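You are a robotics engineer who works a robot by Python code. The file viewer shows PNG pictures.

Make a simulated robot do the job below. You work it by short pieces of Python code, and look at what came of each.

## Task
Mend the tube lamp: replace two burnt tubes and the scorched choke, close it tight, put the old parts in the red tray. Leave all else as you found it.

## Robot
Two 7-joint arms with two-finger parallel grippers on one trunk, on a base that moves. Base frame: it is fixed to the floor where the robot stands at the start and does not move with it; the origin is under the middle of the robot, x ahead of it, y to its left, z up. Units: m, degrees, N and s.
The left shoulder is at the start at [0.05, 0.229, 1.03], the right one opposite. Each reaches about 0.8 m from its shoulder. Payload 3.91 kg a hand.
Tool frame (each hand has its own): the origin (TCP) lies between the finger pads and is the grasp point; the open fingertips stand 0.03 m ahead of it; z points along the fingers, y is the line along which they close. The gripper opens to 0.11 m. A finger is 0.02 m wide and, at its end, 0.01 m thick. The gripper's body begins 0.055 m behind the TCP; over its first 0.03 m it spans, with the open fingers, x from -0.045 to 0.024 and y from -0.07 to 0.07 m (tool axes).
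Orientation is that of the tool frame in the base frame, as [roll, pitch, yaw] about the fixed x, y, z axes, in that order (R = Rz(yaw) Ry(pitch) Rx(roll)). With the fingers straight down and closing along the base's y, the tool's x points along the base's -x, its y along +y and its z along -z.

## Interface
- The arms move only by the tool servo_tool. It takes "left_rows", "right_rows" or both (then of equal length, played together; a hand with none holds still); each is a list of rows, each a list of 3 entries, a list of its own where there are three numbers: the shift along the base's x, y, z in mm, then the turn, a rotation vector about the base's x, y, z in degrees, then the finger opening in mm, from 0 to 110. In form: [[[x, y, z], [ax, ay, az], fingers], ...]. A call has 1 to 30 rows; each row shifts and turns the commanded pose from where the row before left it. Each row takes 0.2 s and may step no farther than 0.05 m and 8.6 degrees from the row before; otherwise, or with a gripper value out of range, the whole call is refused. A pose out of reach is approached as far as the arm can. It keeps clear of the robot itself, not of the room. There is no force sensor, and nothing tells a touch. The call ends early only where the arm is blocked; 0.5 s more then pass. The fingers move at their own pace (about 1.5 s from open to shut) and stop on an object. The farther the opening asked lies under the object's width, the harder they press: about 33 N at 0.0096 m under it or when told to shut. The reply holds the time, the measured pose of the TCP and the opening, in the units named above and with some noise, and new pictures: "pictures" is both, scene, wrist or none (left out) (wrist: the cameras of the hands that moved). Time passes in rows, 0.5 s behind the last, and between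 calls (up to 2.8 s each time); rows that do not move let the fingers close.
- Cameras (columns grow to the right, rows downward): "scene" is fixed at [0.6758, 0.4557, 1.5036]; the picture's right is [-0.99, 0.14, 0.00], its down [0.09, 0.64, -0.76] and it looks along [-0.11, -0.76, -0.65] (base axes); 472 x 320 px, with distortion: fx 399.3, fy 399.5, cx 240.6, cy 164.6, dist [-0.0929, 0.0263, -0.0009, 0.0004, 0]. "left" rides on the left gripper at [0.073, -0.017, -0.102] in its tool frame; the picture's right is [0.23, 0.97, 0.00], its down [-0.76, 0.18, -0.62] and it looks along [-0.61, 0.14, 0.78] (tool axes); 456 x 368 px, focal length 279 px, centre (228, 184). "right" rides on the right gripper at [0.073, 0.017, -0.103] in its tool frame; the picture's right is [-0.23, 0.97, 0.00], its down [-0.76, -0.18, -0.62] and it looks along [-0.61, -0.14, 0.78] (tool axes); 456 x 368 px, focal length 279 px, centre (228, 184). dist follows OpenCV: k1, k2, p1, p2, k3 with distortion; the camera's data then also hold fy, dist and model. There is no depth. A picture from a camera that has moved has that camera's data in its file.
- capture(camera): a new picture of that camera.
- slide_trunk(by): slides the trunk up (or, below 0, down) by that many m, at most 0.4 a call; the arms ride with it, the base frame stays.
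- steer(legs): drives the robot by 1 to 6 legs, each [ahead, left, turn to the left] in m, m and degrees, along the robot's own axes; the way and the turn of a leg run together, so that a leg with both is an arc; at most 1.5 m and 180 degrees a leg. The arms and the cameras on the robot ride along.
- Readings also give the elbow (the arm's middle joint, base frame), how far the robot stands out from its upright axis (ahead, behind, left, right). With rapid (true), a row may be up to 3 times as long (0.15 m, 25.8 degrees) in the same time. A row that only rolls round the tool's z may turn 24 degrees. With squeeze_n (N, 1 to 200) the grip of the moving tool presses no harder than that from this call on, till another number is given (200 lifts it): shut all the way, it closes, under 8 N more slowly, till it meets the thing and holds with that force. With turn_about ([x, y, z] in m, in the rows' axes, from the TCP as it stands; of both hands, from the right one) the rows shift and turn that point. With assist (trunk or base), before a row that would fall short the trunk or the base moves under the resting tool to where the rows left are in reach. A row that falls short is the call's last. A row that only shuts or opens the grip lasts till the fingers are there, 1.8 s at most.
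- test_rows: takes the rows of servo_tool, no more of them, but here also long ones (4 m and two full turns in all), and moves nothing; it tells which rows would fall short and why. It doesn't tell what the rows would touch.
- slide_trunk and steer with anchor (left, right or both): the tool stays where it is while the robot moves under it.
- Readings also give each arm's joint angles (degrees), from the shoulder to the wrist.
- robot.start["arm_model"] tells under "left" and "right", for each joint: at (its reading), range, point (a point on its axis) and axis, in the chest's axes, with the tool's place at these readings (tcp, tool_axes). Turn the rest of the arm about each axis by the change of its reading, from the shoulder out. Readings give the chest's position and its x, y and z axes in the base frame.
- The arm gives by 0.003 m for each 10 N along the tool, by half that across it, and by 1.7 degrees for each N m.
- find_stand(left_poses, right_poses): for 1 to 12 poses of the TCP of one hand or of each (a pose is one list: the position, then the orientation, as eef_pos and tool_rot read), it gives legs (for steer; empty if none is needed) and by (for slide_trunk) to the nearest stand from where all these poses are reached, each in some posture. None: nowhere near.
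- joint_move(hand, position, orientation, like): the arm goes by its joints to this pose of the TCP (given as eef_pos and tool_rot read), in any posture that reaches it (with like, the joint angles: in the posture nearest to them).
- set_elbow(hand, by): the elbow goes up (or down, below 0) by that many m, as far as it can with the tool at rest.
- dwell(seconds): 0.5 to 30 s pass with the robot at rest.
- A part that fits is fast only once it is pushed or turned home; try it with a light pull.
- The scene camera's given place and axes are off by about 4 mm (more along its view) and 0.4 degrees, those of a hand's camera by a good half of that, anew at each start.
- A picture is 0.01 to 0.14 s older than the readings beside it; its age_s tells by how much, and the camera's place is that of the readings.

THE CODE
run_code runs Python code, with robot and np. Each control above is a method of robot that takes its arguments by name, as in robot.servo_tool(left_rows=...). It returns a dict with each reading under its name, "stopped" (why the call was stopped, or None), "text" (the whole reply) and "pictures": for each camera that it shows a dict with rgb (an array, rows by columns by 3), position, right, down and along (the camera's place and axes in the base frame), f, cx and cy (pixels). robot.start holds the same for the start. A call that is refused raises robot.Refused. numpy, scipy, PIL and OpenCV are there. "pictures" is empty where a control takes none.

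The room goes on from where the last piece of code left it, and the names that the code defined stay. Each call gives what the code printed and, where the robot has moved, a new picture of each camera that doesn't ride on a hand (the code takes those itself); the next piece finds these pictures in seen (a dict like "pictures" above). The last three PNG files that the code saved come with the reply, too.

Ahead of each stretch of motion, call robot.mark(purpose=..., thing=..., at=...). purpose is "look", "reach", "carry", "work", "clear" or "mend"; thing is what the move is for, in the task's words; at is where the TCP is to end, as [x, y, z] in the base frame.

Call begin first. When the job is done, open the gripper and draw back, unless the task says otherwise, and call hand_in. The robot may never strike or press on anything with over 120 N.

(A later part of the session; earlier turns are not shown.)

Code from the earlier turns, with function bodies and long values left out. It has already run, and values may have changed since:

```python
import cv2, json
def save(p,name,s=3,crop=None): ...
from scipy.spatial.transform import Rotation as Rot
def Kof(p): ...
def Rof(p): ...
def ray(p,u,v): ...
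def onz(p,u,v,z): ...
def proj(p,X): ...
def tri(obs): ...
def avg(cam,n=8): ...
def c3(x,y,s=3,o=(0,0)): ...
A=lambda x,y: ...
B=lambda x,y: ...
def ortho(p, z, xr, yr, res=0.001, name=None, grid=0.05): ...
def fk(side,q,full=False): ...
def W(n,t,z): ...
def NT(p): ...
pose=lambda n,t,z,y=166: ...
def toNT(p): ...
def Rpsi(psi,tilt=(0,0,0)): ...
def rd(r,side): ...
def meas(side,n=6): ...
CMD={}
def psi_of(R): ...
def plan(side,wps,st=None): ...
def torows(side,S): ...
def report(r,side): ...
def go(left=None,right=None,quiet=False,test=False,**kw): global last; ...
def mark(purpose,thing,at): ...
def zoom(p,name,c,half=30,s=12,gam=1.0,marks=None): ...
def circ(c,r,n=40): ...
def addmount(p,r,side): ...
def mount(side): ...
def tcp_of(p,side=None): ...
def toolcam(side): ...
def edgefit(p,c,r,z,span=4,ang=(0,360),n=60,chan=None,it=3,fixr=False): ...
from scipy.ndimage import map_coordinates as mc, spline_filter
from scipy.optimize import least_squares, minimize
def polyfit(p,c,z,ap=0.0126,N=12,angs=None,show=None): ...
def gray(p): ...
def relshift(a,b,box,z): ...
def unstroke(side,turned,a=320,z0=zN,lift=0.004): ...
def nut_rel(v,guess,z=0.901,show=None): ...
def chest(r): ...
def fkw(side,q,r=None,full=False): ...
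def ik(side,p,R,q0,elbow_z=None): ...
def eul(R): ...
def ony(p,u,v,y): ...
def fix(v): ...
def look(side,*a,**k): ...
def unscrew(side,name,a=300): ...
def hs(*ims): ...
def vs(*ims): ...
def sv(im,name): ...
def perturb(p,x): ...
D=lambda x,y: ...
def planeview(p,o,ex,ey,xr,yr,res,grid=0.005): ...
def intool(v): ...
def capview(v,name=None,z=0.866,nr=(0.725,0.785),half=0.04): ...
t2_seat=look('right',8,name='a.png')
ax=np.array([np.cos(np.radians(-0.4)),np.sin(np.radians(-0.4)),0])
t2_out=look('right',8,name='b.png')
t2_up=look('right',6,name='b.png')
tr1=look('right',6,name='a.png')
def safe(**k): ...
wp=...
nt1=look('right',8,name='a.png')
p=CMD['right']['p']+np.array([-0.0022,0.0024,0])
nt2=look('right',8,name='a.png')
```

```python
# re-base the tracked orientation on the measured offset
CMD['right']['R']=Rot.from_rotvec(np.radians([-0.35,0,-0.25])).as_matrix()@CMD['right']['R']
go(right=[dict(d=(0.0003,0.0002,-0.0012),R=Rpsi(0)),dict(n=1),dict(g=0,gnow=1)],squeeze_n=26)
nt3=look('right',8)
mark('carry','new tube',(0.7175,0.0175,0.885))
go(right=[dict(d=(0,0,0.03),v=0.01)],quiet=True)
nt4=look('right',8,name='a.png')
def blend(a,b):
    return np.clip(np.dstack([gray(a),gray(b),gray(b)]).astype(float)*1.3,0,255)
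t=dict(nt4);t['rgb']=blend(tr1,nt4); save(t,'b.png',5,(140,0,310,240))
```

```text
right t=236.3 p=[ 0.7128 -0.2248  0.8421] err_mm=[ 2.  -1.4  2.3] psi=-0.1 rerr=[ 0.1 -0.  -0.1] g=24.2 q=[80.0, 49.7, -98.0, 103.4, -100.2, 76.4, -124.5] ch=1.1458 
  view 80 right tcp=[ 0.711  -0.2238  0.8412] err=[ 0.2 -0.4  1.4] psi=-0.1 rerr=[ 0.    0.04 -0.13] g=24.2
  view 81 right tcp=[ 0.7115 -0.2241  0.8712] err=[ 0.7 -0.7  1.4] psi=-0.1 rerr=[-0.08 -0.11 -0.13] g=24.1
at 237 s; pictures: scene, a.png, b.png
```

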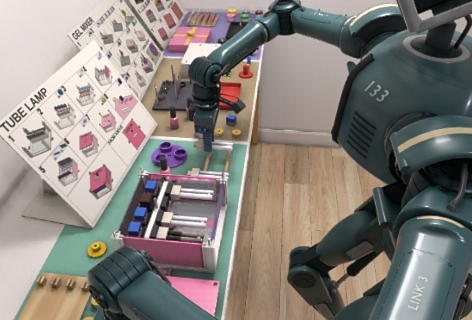

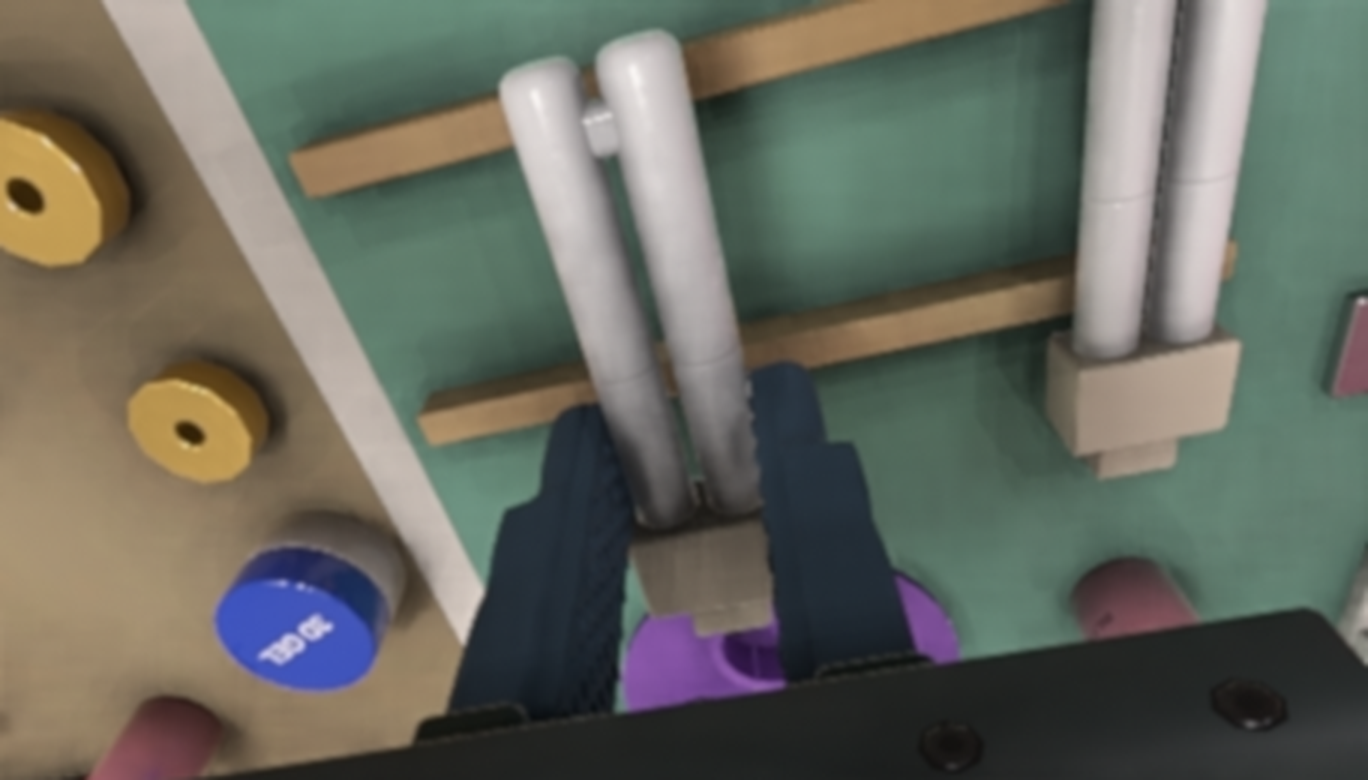

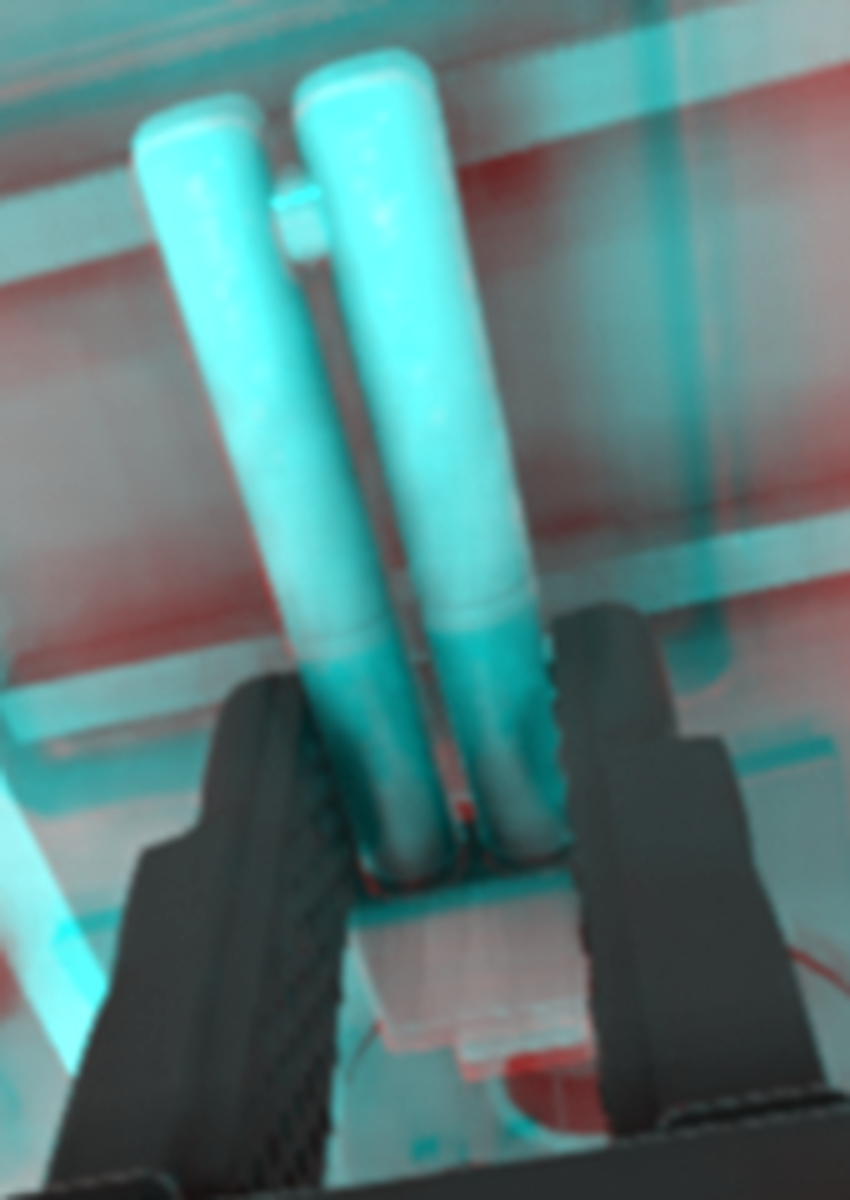

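```python
def toolortho(v,zt,xr,yr=(-0.022,0.022),res=0.0001):
    # picture up = tool -x (towards the plug)
    return planeview(intool(v),(0,0,zt),(0,1,0),(1,0,0),yr,xr,res)
def profile(v,zt,xs,y0,y1):
    t=intool(v); out=[]
    for y in np.linspace(y0,y1,9):
        uv=proj(t,np.c_[xs,np.full(len(xs),y),np.full(len(xs),zt)])
        out.append(np.stack([mc(np.asarray(v['rgb'],float)[...,j],[uv[:,1],uv[:,0]],order=3) for j in range(3)],1))
    return np.mean(out,0)
def edge_x(v,zt,x0,y0,y1,w=0.004):
    xs=np.arange(x0-w,x0+w,0.00005); pr=profile(v,zt,xs,y0,y1); g=np.linalg.norm(np.gradient(pr,axis=0),axis=1); return xs[np.argmax(g)]
ims=[toolortho(v,0.0165,(-0.05,-0.005)) for v in (t2_seat,tr1,nt4)]
ims2=[toolortho(v,0.026,(0.04,0.07)) for v in (t2_seat,tr1,nt4)]
sv(vs(hs(*ims),hs(*ims2)),'a.png')
for v in (t2_seat,t2_up,tr1,nt4):
    print([round(edge_x(v,*a)*1000,2) for a in [(0.0165,-0.013,-0.01,0.008,0.005),(0.0165,-0.032,-0.014,-0.010),(0.026,0.063,-0.008,-0.005),(0.026,0.063,0.005,0.008),(0.0205,0.018,-0.008,-0.005)]])
```

```text
[np.float64(-13.5), np.float64(-33.4), np.float64(63.65), np.float64(62.1), np.float64(16.35)]
[np.float64(-13.55), np.float64(-33.2), np.float64(66.6), np.float64(66.75), np.float64(16.35)]
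[np.float64(-13.55), np.float64(-33.25), np.float64(62.75), np.float64(62.8), np.float64(16.35)]
[np.float64(-10.75), np.float64(-28.95), np.float64(64.15), np.float64(64.1), np.float64(19.45)]
at 237 s; pictures: a.png
```

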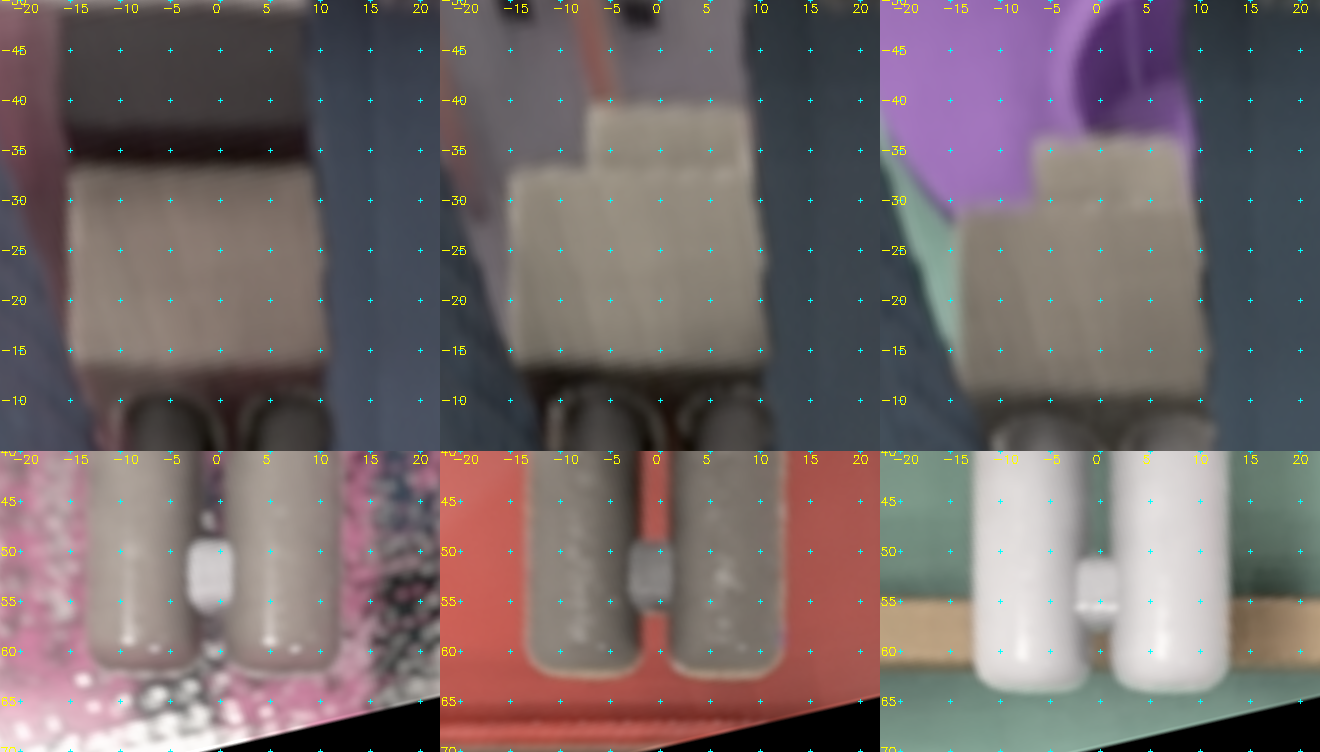

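```python
CMD['right']['p']+=np.array([0.0004,-0.0003,0.001])
seat2=np.array([0.7323,0.0177,0.8848])
pre=seat2-ax*0.014
wp=[dict(p=(0.713,-0.21,0.945),v=0.03,soft=1),dict(p=(0.718,-0.01,0.965),v=0.04,R=Rpsi(-0.45),soft=1),dict(p=pre+[0,0,0.05],v=0.02,soft=1),dict(p=pre+[0,0,0.0255],v=0.01)]
safe(right=wp); go(right=wp)
n2_up=look('right',8,name='a.png')
t=dict(n2_up);t['rgb']=blend(t2_up,n2_up); save(t,'b.png',3,(0,0,456,240))
```

```text
15 rows; every row is in reach
right t=240.9 p=[0.7182 0.0166 0.9081] err_mm=[-0.1 -1.2 -2.2] psi=-0.6 rerr=[ 0.2  0.2 -0.2] g=24.1 q=[87.7, 11.0, -95.1, 86.6, -91.8, 84.1, -103.5] ch=1.1426 
  view 82 right tcp=[0.7182 0.0175 0.9075] err=[-0.1 -0.3 -2.8] psi=-0.7 rerr=[ 0.33  0.12 -0.2 ] g=24.1
at 241 s; pictures: scene, a.png, b.png
```

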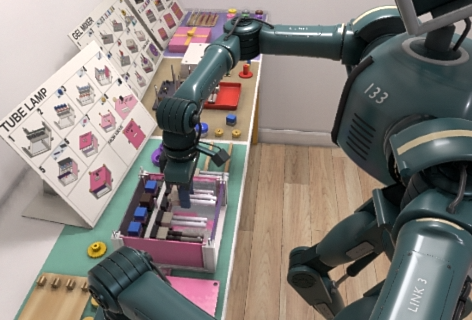

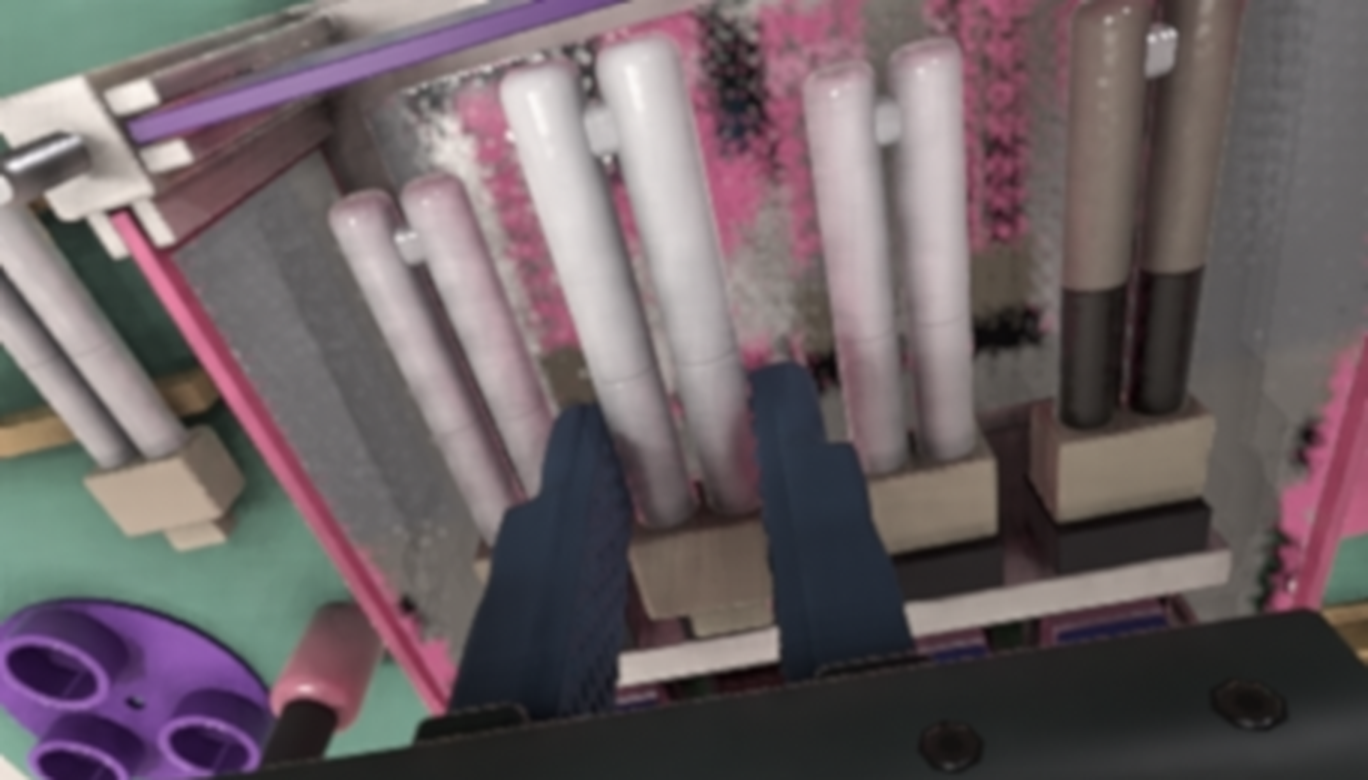

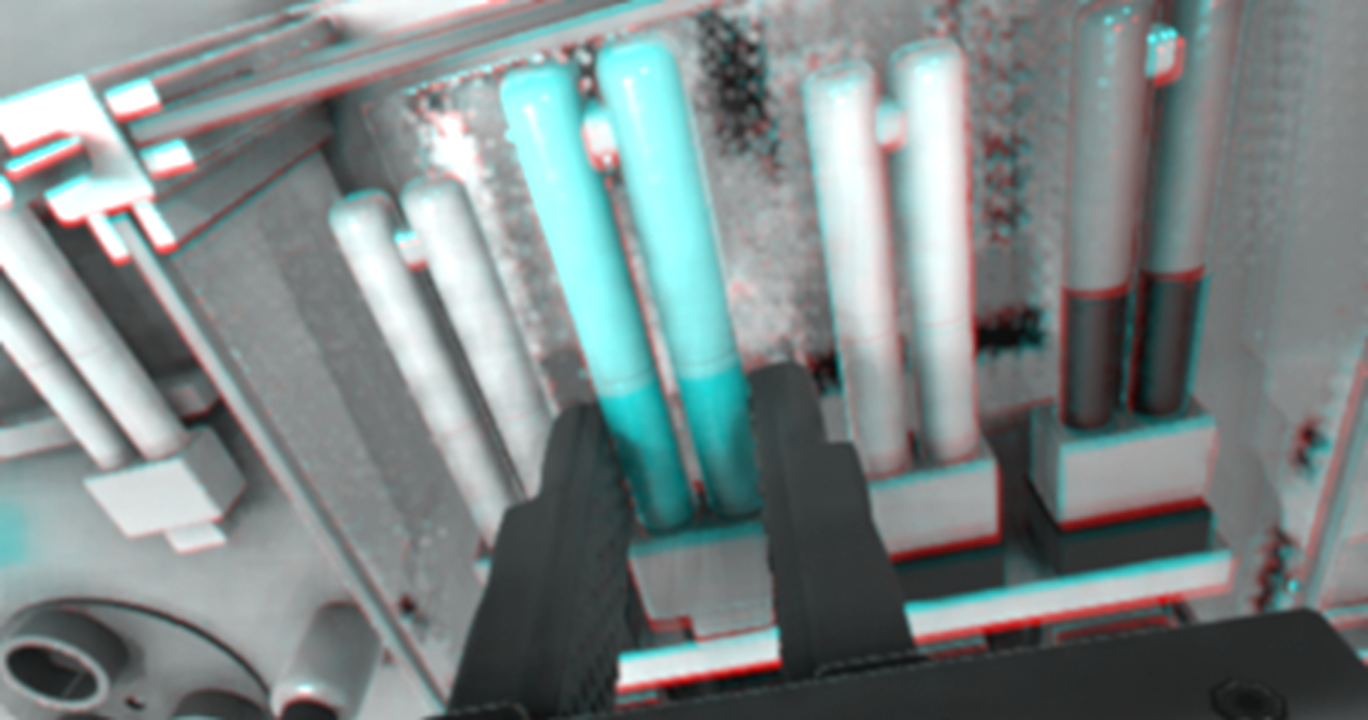

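```python
def track(a,b,uv,z,win=7,search=5):
    """match a patch of view a (taken as level at height z) in view b; returns the pixel in b"""
    X=onz(a,*uv,z); g=np.arange(-win,win+1); U,V=np.meshgrid(g,g); u0=proj(b,X)[0]
    Hpts=np.array([onz(b,u0[0]+dx,u0[1]+dy,z) for dx,dy in [(-win,-win),(win,-win),(win,win),(-win,win)]])
    H=cv2.getPerspectiveTransform(np.float32([(-win,-win),(win,-win),(win,win),(-win,win)]),proj(a,Hpts).astype(np.float32))
    q=cv2.perspectiveTransform(np.stack([U,V],-1).astype(np.float32).reshape(-1,1,2),H).reshape(-1,2)
    def samp(v,x,y): 
        o=np.concatenate([mc(v['_s'][j],[y,x],order=3,prefilter=False,mode='nearest') for j in range(3)]); o=o-o.mean(); return o/(np.linalg.norm(o)+1e-9)
    for v in (a,b):
        if '_s' not in v: v['_s']=[spline_filter(np.asarray(v['rgb'],float)[...,j]) for j in range(3)]
    T=samp(a,q[:,0],q[:,1]); f=lambda d:-T@samp(b,U.ravel()+u0[0]+d[0],V.ravel()+u0[1]+d[1])
    d0=min(((dx,dy) for dx in range(-search,search+1) for dy in range(-search,search+1)),key=f)
    s=minimize(f,d0,method='Nelder-Mead',options=dict(xatol=0.02,initial_simplex=np.array(d0)+np.array([[0,0],[.5,0],[0,.5]])))
    return X,u0+s.x,-s.fun
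def relpose(a,b,pts,verbose=True,**k):
    """b's TCP in the frame in which view a's pose is taken as true"""
    T=[track(a,b,c3(u,v),z,**k) for u,v,z in pts]; T=[t for t in T if t[2]>0.8]
    X=np.array([t[0] for t in T]);U=np.array([t[1] for t in T])
    s=least_squares(lambda x:np.r_[(proj(perturb(b,x),X)-U).ravel()/0.25,x[:3]/3,x[3:]/0.1],np.zeros(6),loss='soft_l1')
    q=perturb(b,s.x); Rr=Rot.from_rotvec(np.radians(s.x[3:])).as_matrix()
    tcp=q['position']+Rr@(b['tcp']-b['position']); R=Rr@b['Rt']
    dr=np.degrees(Rot.from_matrix(R@a['Rt'].T).as_rotvec())
    if verbose: print('  rel: n',len(T),'rms px',(np.sqrt(np.mean(s.fun[:2*len(T)]**2))*0.25).round(2),'dTCP mm',((tcp-a['tcp'])*1000).round(2),'drot',dr.round(2),'corr',s.x.round(2))
    return tcp-a['tcp'],dr
F_up=[(1000,547,.866),(998,463,.866),(1058,452,.866),(1062,527,.866),(1208,505,.866),(1214,425,.866),(1100,296,.862),(1180,277,.862),(1168,60,.86),(892,130,.86),(412,253,.86),(1232,570,.872),(170,160,.883),(135,100,.883),(120,255,.883),(130,535,.822),(200,548,.819)]
d,dr=relpose(t2_up,n2_up,F_up)
F_seat=[(1035,567,.866),(1034,482,.866),(1115,460,.866),(1108,553,.866),(1283,530,.866),(1297,428,.866),(1160,276,.862),(1260,252,.862),(913,60,.86),(322,218,.86),(1310,590,.872),(422,598,.866),(40,553,.822),(100,572,.819),(260,155,.858),(350,132,.858)]
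relpose(t2_seat,t2_out,F_seat); relpose(t2_seat,t2_up,F_seat); relpose(t2_seat,n2_up,F_seat)
```

```text
rel: n 17 rms px 0.16 dTCP mm [1.05 0.5  1.55] drot [ 0.19  0.12 -0.16] corr [ 0.4  -0.2   2.39 -0.12 -0.05 -0.03]
  rel: n 14 rms px 0.33 dTCP mm [-9.21 -1.33 -0.63] drot [-0.05 -0.11 -0.07] corr [ 0.03  1.01  1.19 -0.04 -0.04 -0.08]
  rel: n 14 rms px 0.86 dTCP mm [-13.92  -1.87  24.71] drot [-0.06 -0.06 -0.08] corr [-1.21 -0.3  -1.27 -0.02 -0.07 -0.04]
  rel: n 14 rms px 0.88 dTCP mm [-12.91  -1.42  26.45] drot [ 0.15  0.12 -0.21] corr [-0.75 -0.62  1.4  -0.11 -0.06 -0.03]
at 241 s; pictures: none, as the robot has not moved
```

```python
def rot(side,e): return Rot.from_rotvec(np.radians(e)).as_matrix()@CMD[side]['R']
go(right=[dict(d=(0,0.0013,-0.012),v=0.006,R=rot('right',(-0.15,-0.12,0.2))),dict(d=(0.0,0,-0.0119),v=0.004)])
n2_pre=look('right',8,name='a.png')
d,dr=relpose(t2_seat,n2_pre,F_seat); relpose(t2_out,n2_pre,[(1043,605,.866),(1043,522,.866),(1120,502,.866),(1113,592,.866),(1285,567,.866),(1298,470,.866),(1165,333,.862),(1262,312,.862),(930,135,.86),(358,280,.86),(1267,50,.86),(45,175,.883),(45,275,.883),(65,582,.822),(125,597,.819)])
```

```text
right t=242.3 p=[0.7182 0.0181 0.8842] err_mm=[-0.1 -1.  -2.2] psi=-0.1 rerr=[0.3 0.2 0.1] g=24.1 q=[85.6, 10.5, -96.6, 85.7, -93.6, 82.1, -104.2] ch=1.1426 
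  view 83 right tcp=[0.7186 0.0174 0.886 ] err=[ 0.3 -1.7 -0.4] psi=-0.0 rerr=[0.35 0.31 0.22] g=24.1
  rel: n 14 rms px 0.36 dTCP mm [-13.19  -0.39   3.53] drot [0.09 0.1  0.34] corr [-1.49  0.45 -0.04 -0.04 -0.15 -0.11]
  rel: n 15 rms px 0.13 dTCP mm [-3.94  0.94  4.07] drot [0.15 0.16 0.41] corr [-1.57 -0.57 -1.37  0.01 -0.16 -0.03]
at 242 s; pictures: scene, a.png
```

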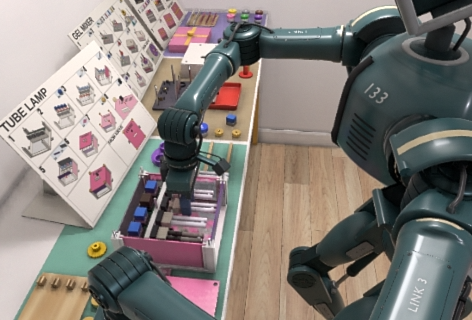

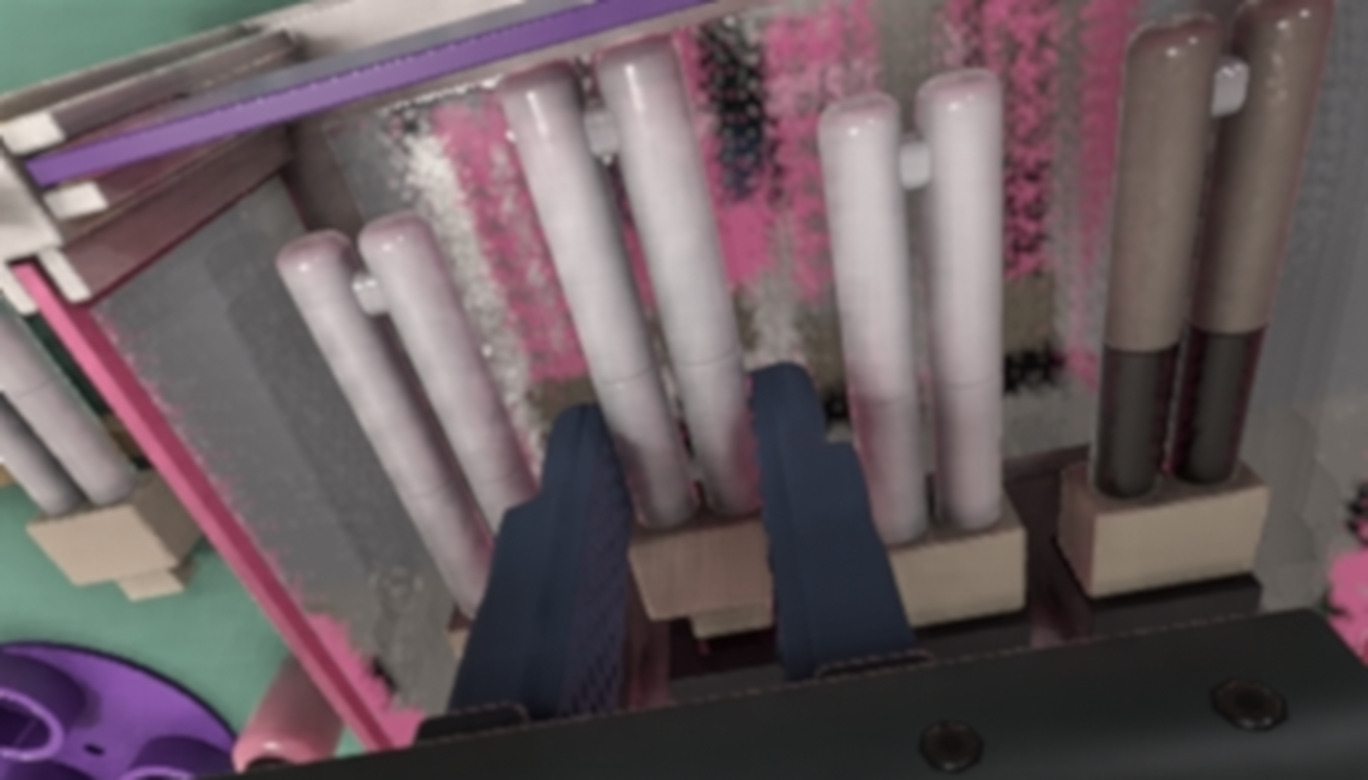

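```python
mark('work','new tube',seat2)
go(right=[dict(d=ax*0.0028+np.array([0,0.0001,-0.0009]),R=rot('right',(-0.08,-0.1,-0.25))),dict(d=ax*0.006,v=0.002)])
n2_in=look('right',8,name='a.png')
d,dr=relpose(t2_seat,n2_in,F_seat)
t=dict(n2_in);t['rgb']=blend(n2_pre,n2_in); save(t,'b.png',5,(140,0,310,240))
```

```text
right t=244.0 p=[0.7258 0.0185 0.884 ] err_mm=[-1.3 -0.6 -1.5] psi=-0.5 rerr=[0.3 0.  0. ] g=24.1 q=[85.5, 9.7, -96.7, 83.6, -93.7, 82.1, -105.2] ch=1.1426 
  view 84 right tcp=[0.7255 0.0182 0.8833] err=[-1.6 -0.9 -2.2] psi=-0.5 rerr=[0.19 0.06 0.05] g=24.1
  rel: n 15 rms px 0.17 dTCP mm [-4.96  0.48  1.81] drot [-0.1  -0.07  0.06] corr [0.05 0.2  1.16 0.01 0.02 0.03]
at 244 s; pictures: scene, a.png, b.png
```

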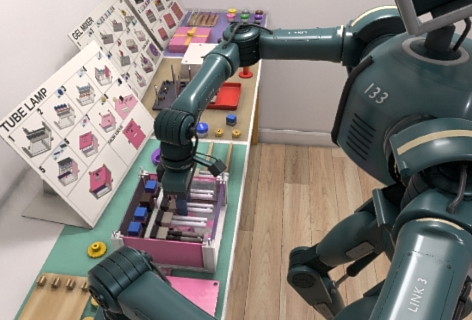

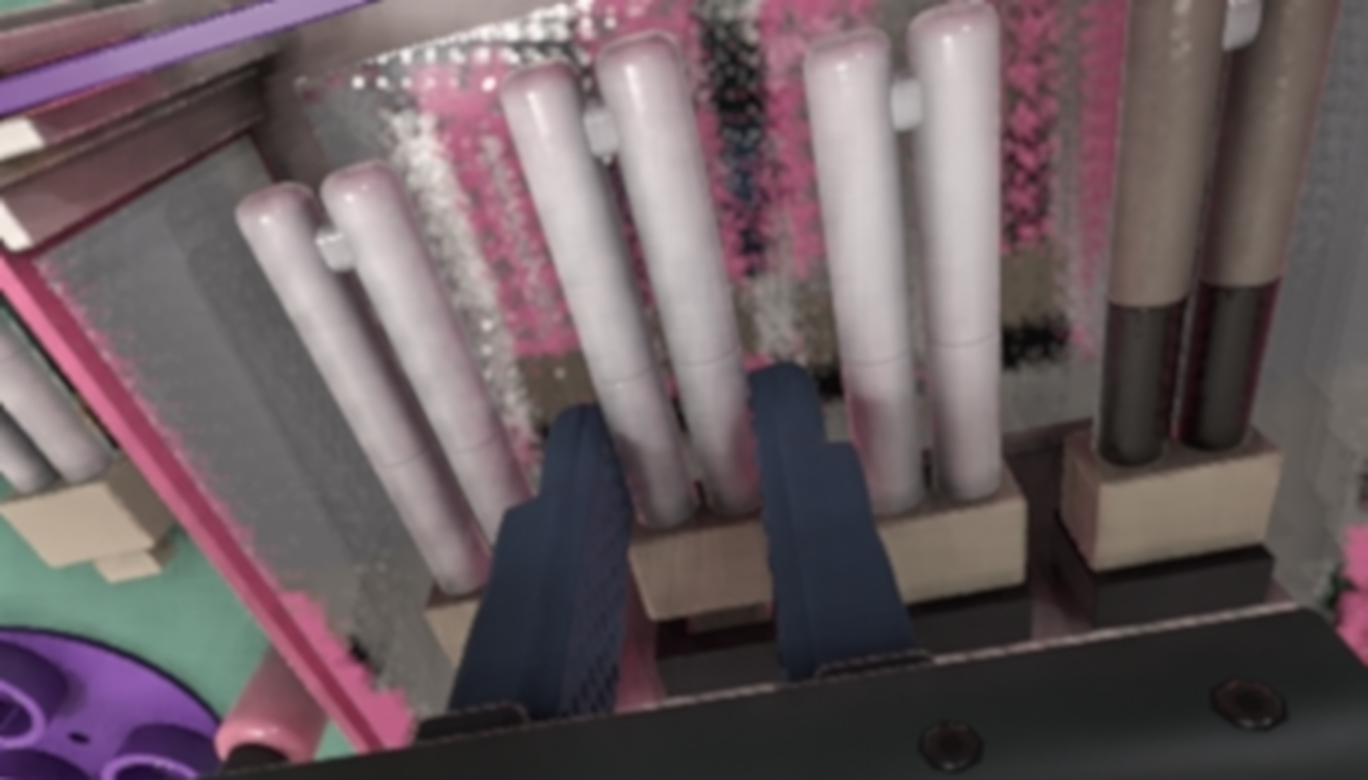

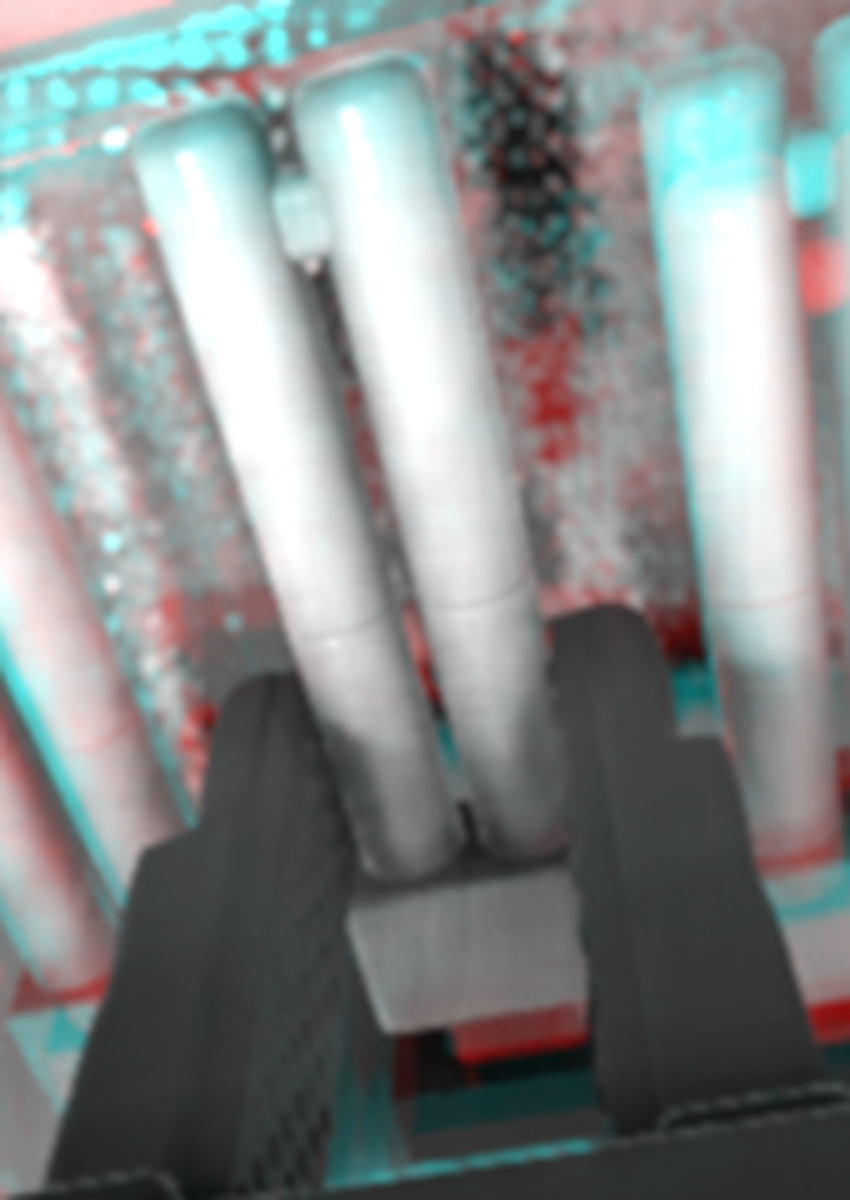

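```python
go(right=[dict(d=ax*0.0091+np.array([0,-0.0003,0.0004]),v=0.002),dict(n=1)])
n2_home=look('right',8,name='a.png')
d,dr=relpose(t2_seat,n2_home,F_seat)
ortho(n2_home,0.866,(0.66,0.79),(-0.05,0.125),0.00014,'b.png',0.01);
```

```text
right t=245.3 p=[0.7336 0.0174 0.8845] err_mm=[-2.6 -1.4 -1.4] psi=-0.2 rerr=[0.1 0.2 0.3] g=24.1 q=[85.5, 9.3, -96.6, 81.6, -93.3, 82.3, -107.0] ch=1.1414 
  view 85 right tcp=[0.7324 0.0184 0.8844] err=[-3.8 -0.4 -1.5] psi=-0.2 rerr=[0.16 0.17 0.31] g=24.1
  rel: n 15 rms px 0.21 dTCP mm [ 1.12 -0.32  2.3 ] drot [-0.15  0.03  0.24] corr [-0.71 -0.59  0.56 -0.    0.01 -0.05]
at 245 s; pictures: scene, a.png, b.png
```

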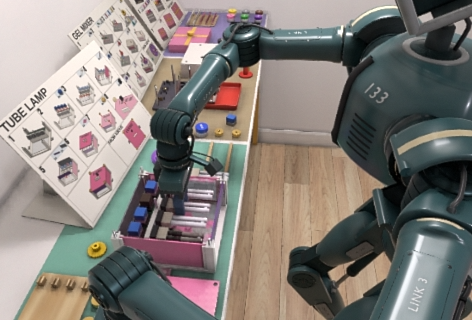

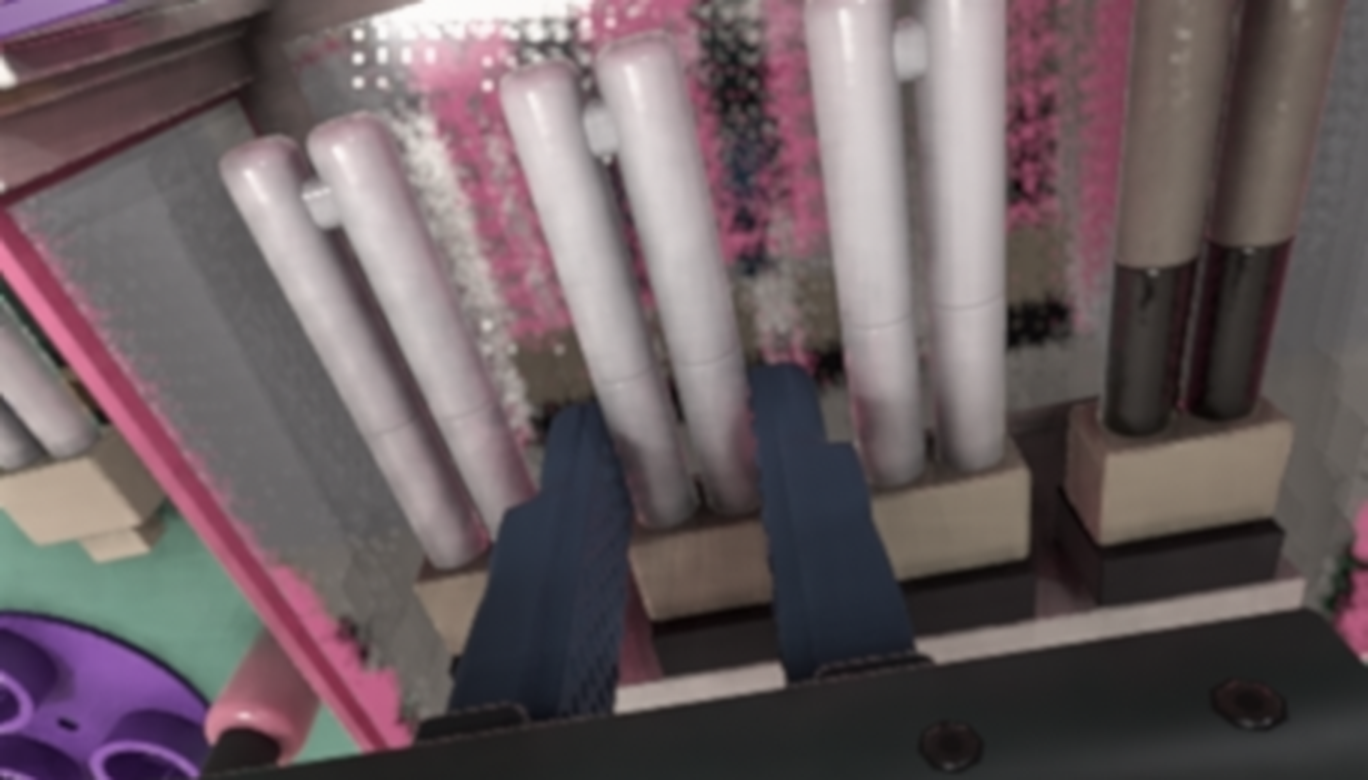

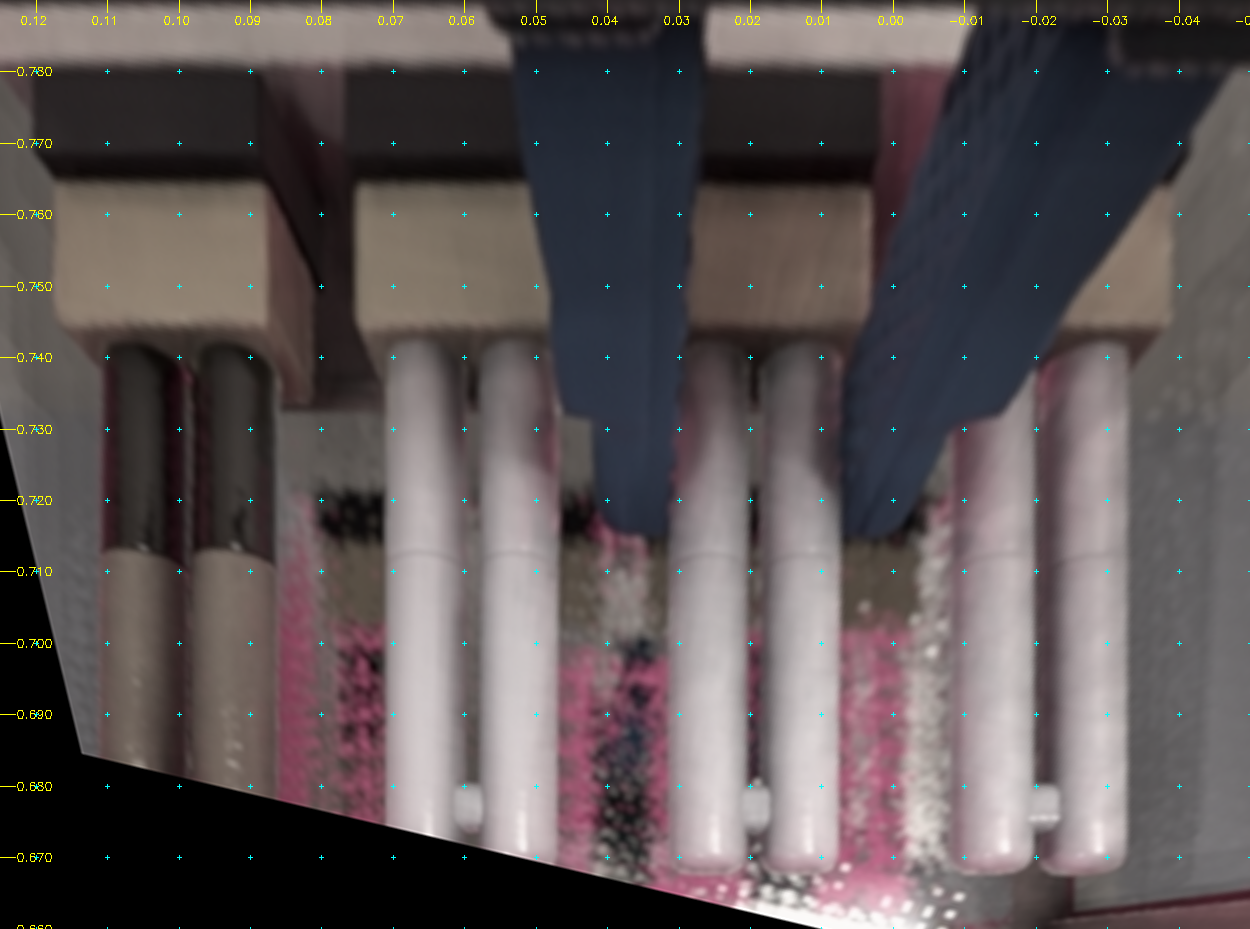

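```python
go(right=[dict(d=-ax*0.0039,v=0.002),dict(n=1)])
n2_pull=look('right',8)
d,dr=relpose(t2_seat,n2_pull,F_seat)
for v in (n2_home,n2_pull):
    print([round(edge_x(v,*a)*1000,2) for a in [(0.0165,-0.011,-0.01,0.008,0.004),(0.0165,-0.029,-0.012,-0.008),(0.0205,0.019,-0.008,-0.005,0.003)]])
```

```text
right t=246.0 p=[0.7336 0.0174 0.8845] err_mm=[ 1.3 -1.4 -1.4] psi=-0.2 rerr=[0.1 0.1 0.3] g=24.1 q=[85.6, 9.4, -96.6, 82.0, -93.4, 82.2, -106.7] ch=1.1426 
  view 86 right tcp=[0.7323 0.0184 0.8844] err=[ 0.  -0.4 -1.5] psi=-0.2 rerr=[0.17 0.09 0.3 ] g=24.1
  rel: n 15 rms px 0.19 dTCP mm [ 1.33 -0.5   2.21] drot [-0.15 -0.06  0.21] corr [-0.46 -0.76  0.45 -0.02 -0.   -0.07]
[np.float64(-10.55), np.float64(-30.05), np.float64(18.6)]
[np.float64(-10.55), np.float64(-30.05), np.float64(18.6)]
at 246 s; pictures: scene
```

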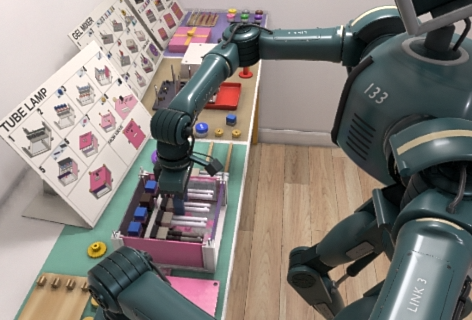

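```python
mark('clear','new tube',seat2+[0,0,0.04])
go(right=[dict(g=30,gnow=1),dict(d=(0,0,0.012),v=0.006)],quiet=True)
mark('reach','second burnt tube',(0.732,0.102,0.885))
c=CMD['right']['p']
wp=[dict(d=(0,0,0.026),v=0.014,soft=1),dict(p=(c[0],c[1]+0.075,0.928),v=0.025,soft=1),dict(p=(c[0]-0.0005,c[1]+0.0842,0.918),v=0.012)]
safe(right=wp); go(right=wp)
t4_0=look('right',8,name='a.png')
a=capview(t4_0,None,z=0.866,nr=(0.70,0.785),half=0.045); b=capview(t4_0,None,z=0.883,nr=(0.70,0.785),half=0.045); sv(hs(a,b),'b.png')
```

```text
8 rows; every row is in reach
right t=249.3 p=[0.732  0.1015 0.9174] err_mm=[ 0.2 -1.5 -0.6] psi=-0.7 rerr=[-0.1  0.1 -0.2] g=30.1 q=[87.2, -5.9, -94.5, 66.9, -91.0, 85.2, -106.3] ch=1.15 
  view 87 right tcp=[0.7307 0.1032 0.9178] err=[-1.1  0.2 -0.2] psi=-0.7 rerr=[ 0.03  0.21 -0.2 ] g=30.1
at 249 s; pictures: scene, a.png, b.png
```

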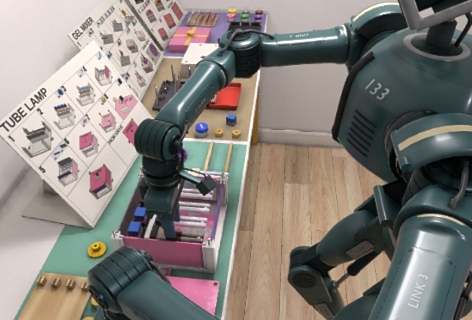

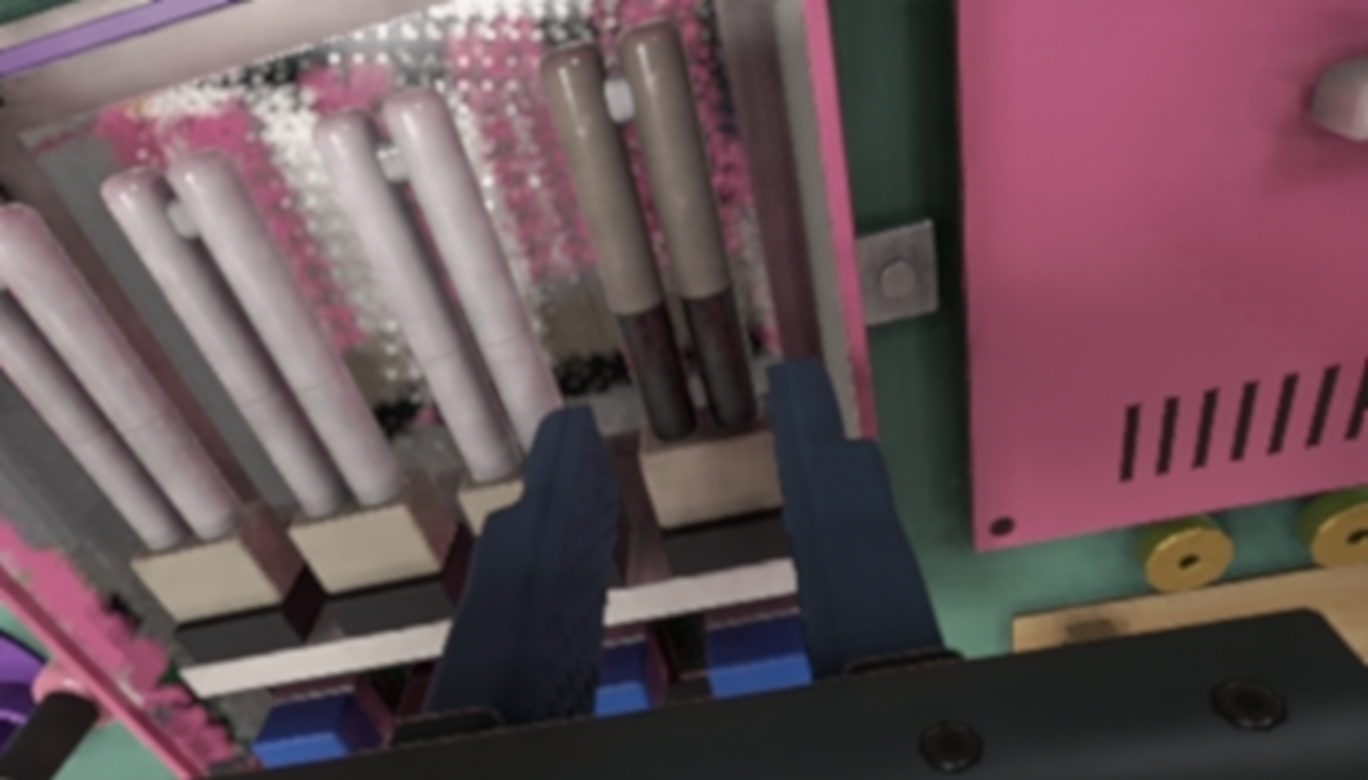

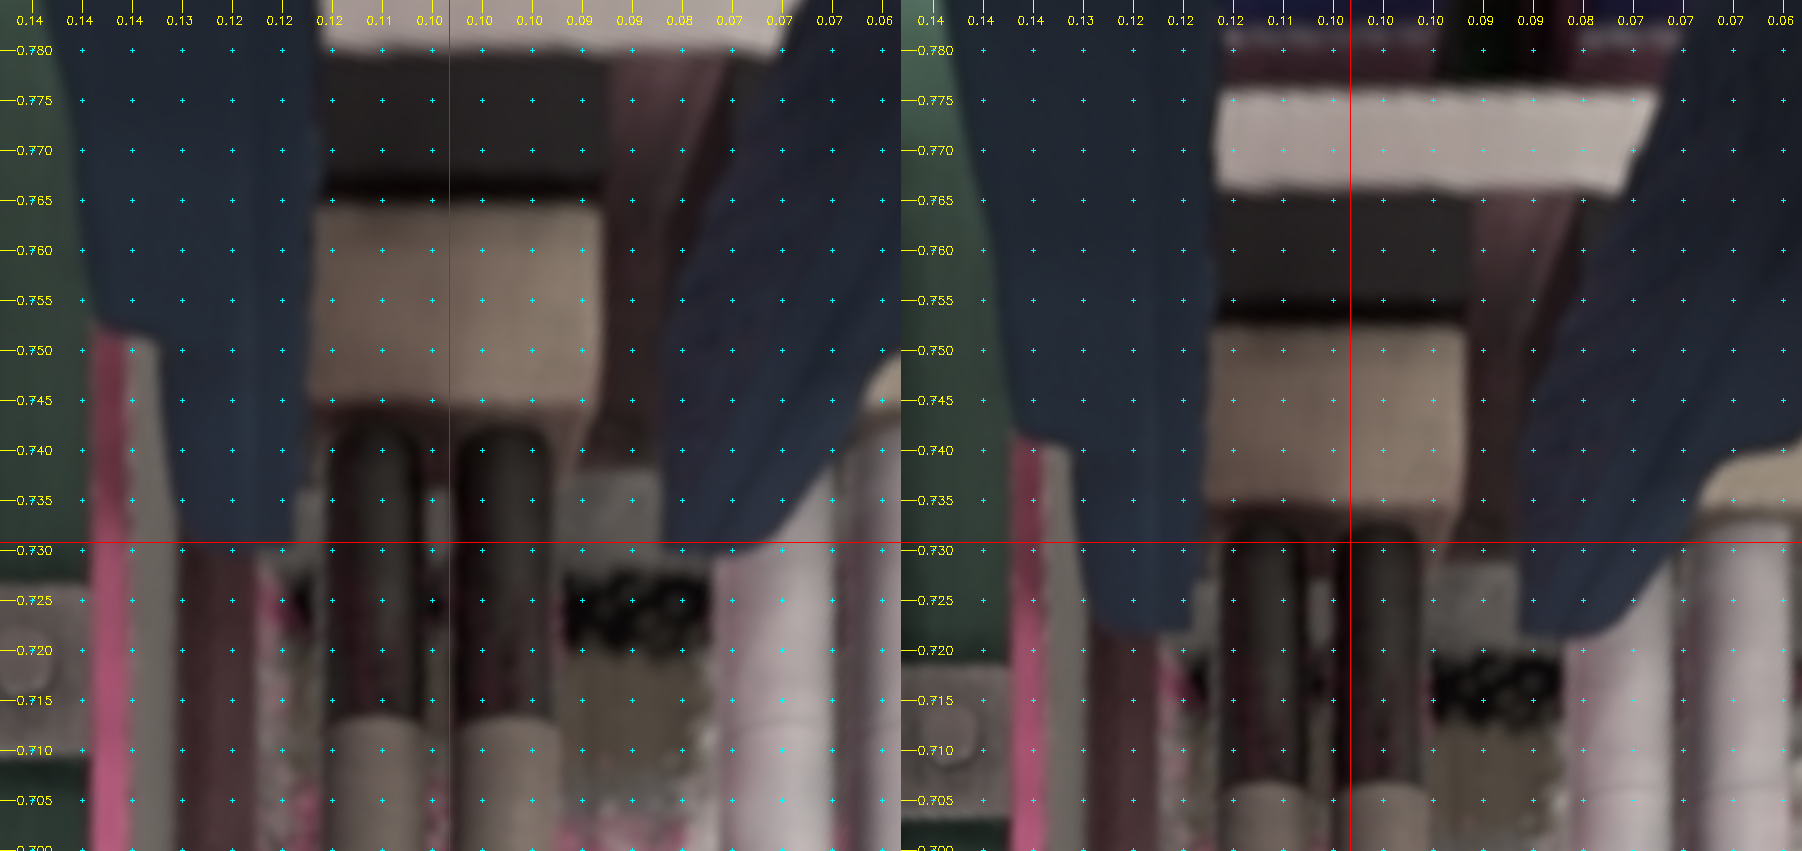

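```python
go(right=[dict(d=(0.001,-0.0003,-0.02),v=0.008,R=rot('right',(0,-0.1,0.15))),dict(d=(0,0,-0.013),v=0.004)])
v=look('right',4)
if v['tcp'][2]<CMD['right']['p'][2]+0.0025:
    go(right=[dict(g=0,gnow=1)],squeeze_n=24)
    t4_seat=look('right',8,name='a.png')
    mark('work','second burnt tube',CMD['right']['p']-ax*0.014)
    go(right=[dict(d=-ax*0.014,v=0.0025)])
    t4_out=look('right',8,name='b.png')
```

```text
right t=251.2 p=[0.7316 0.1012 0.8828] err_mm=[-1.2 -1.5 -2.2] psi=-0.1 rerr=[0.  0.2 0.2] g=30.1 q=[84.1, -6.4, -96.6, 65.3, -93.0, 82.2, -107.5] ch=1.15 
  view 88 right tcp=[0.7327 0.1019 0.8842] err=[-0.1 -0.8 -0.8] psi=-0.2 rerr=[0.11 0.17 0.11] g=30.1
right t=252.2 p=[0.7315 0.1012 0.8826] err_mm=[-1.3 -1.5 -2.4] psi=-0.2 rerr=[ 0.1 -0.1  0.2] g=24.3 q=[84.1, -6.3, -96.7, 65.7, -93.2, 82.0, -107.2] ch=1.15 
  view 89 right tcp=[0.7321 0.1015 0.8832] err=[-0.7 -1.2 -1.8] psi=-0.2 rerr=[ 0.27 -0.04  0.15] g=24.3
right t=253.7 p=[0.7183 0.1027 0.8832] err_mm=[-0.5 -0.1 -1.8] psi=-0.2 rerr=[ 0.1 -0.1  0.2] g=24.3 q=[84.3, -5.4, -97.0, 69.8, -93.6, 81.9, -104.0] ch=1.15 
  view 90 right tcp=[0.7185 0.1026 0.8837] err=[-0.3 -0.2 -1.3] psi=-0.1 rerr=[ 0.17 -0.13  0.27] g=24.3
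at 254 s; pictures: scene, a.png, b.png
```

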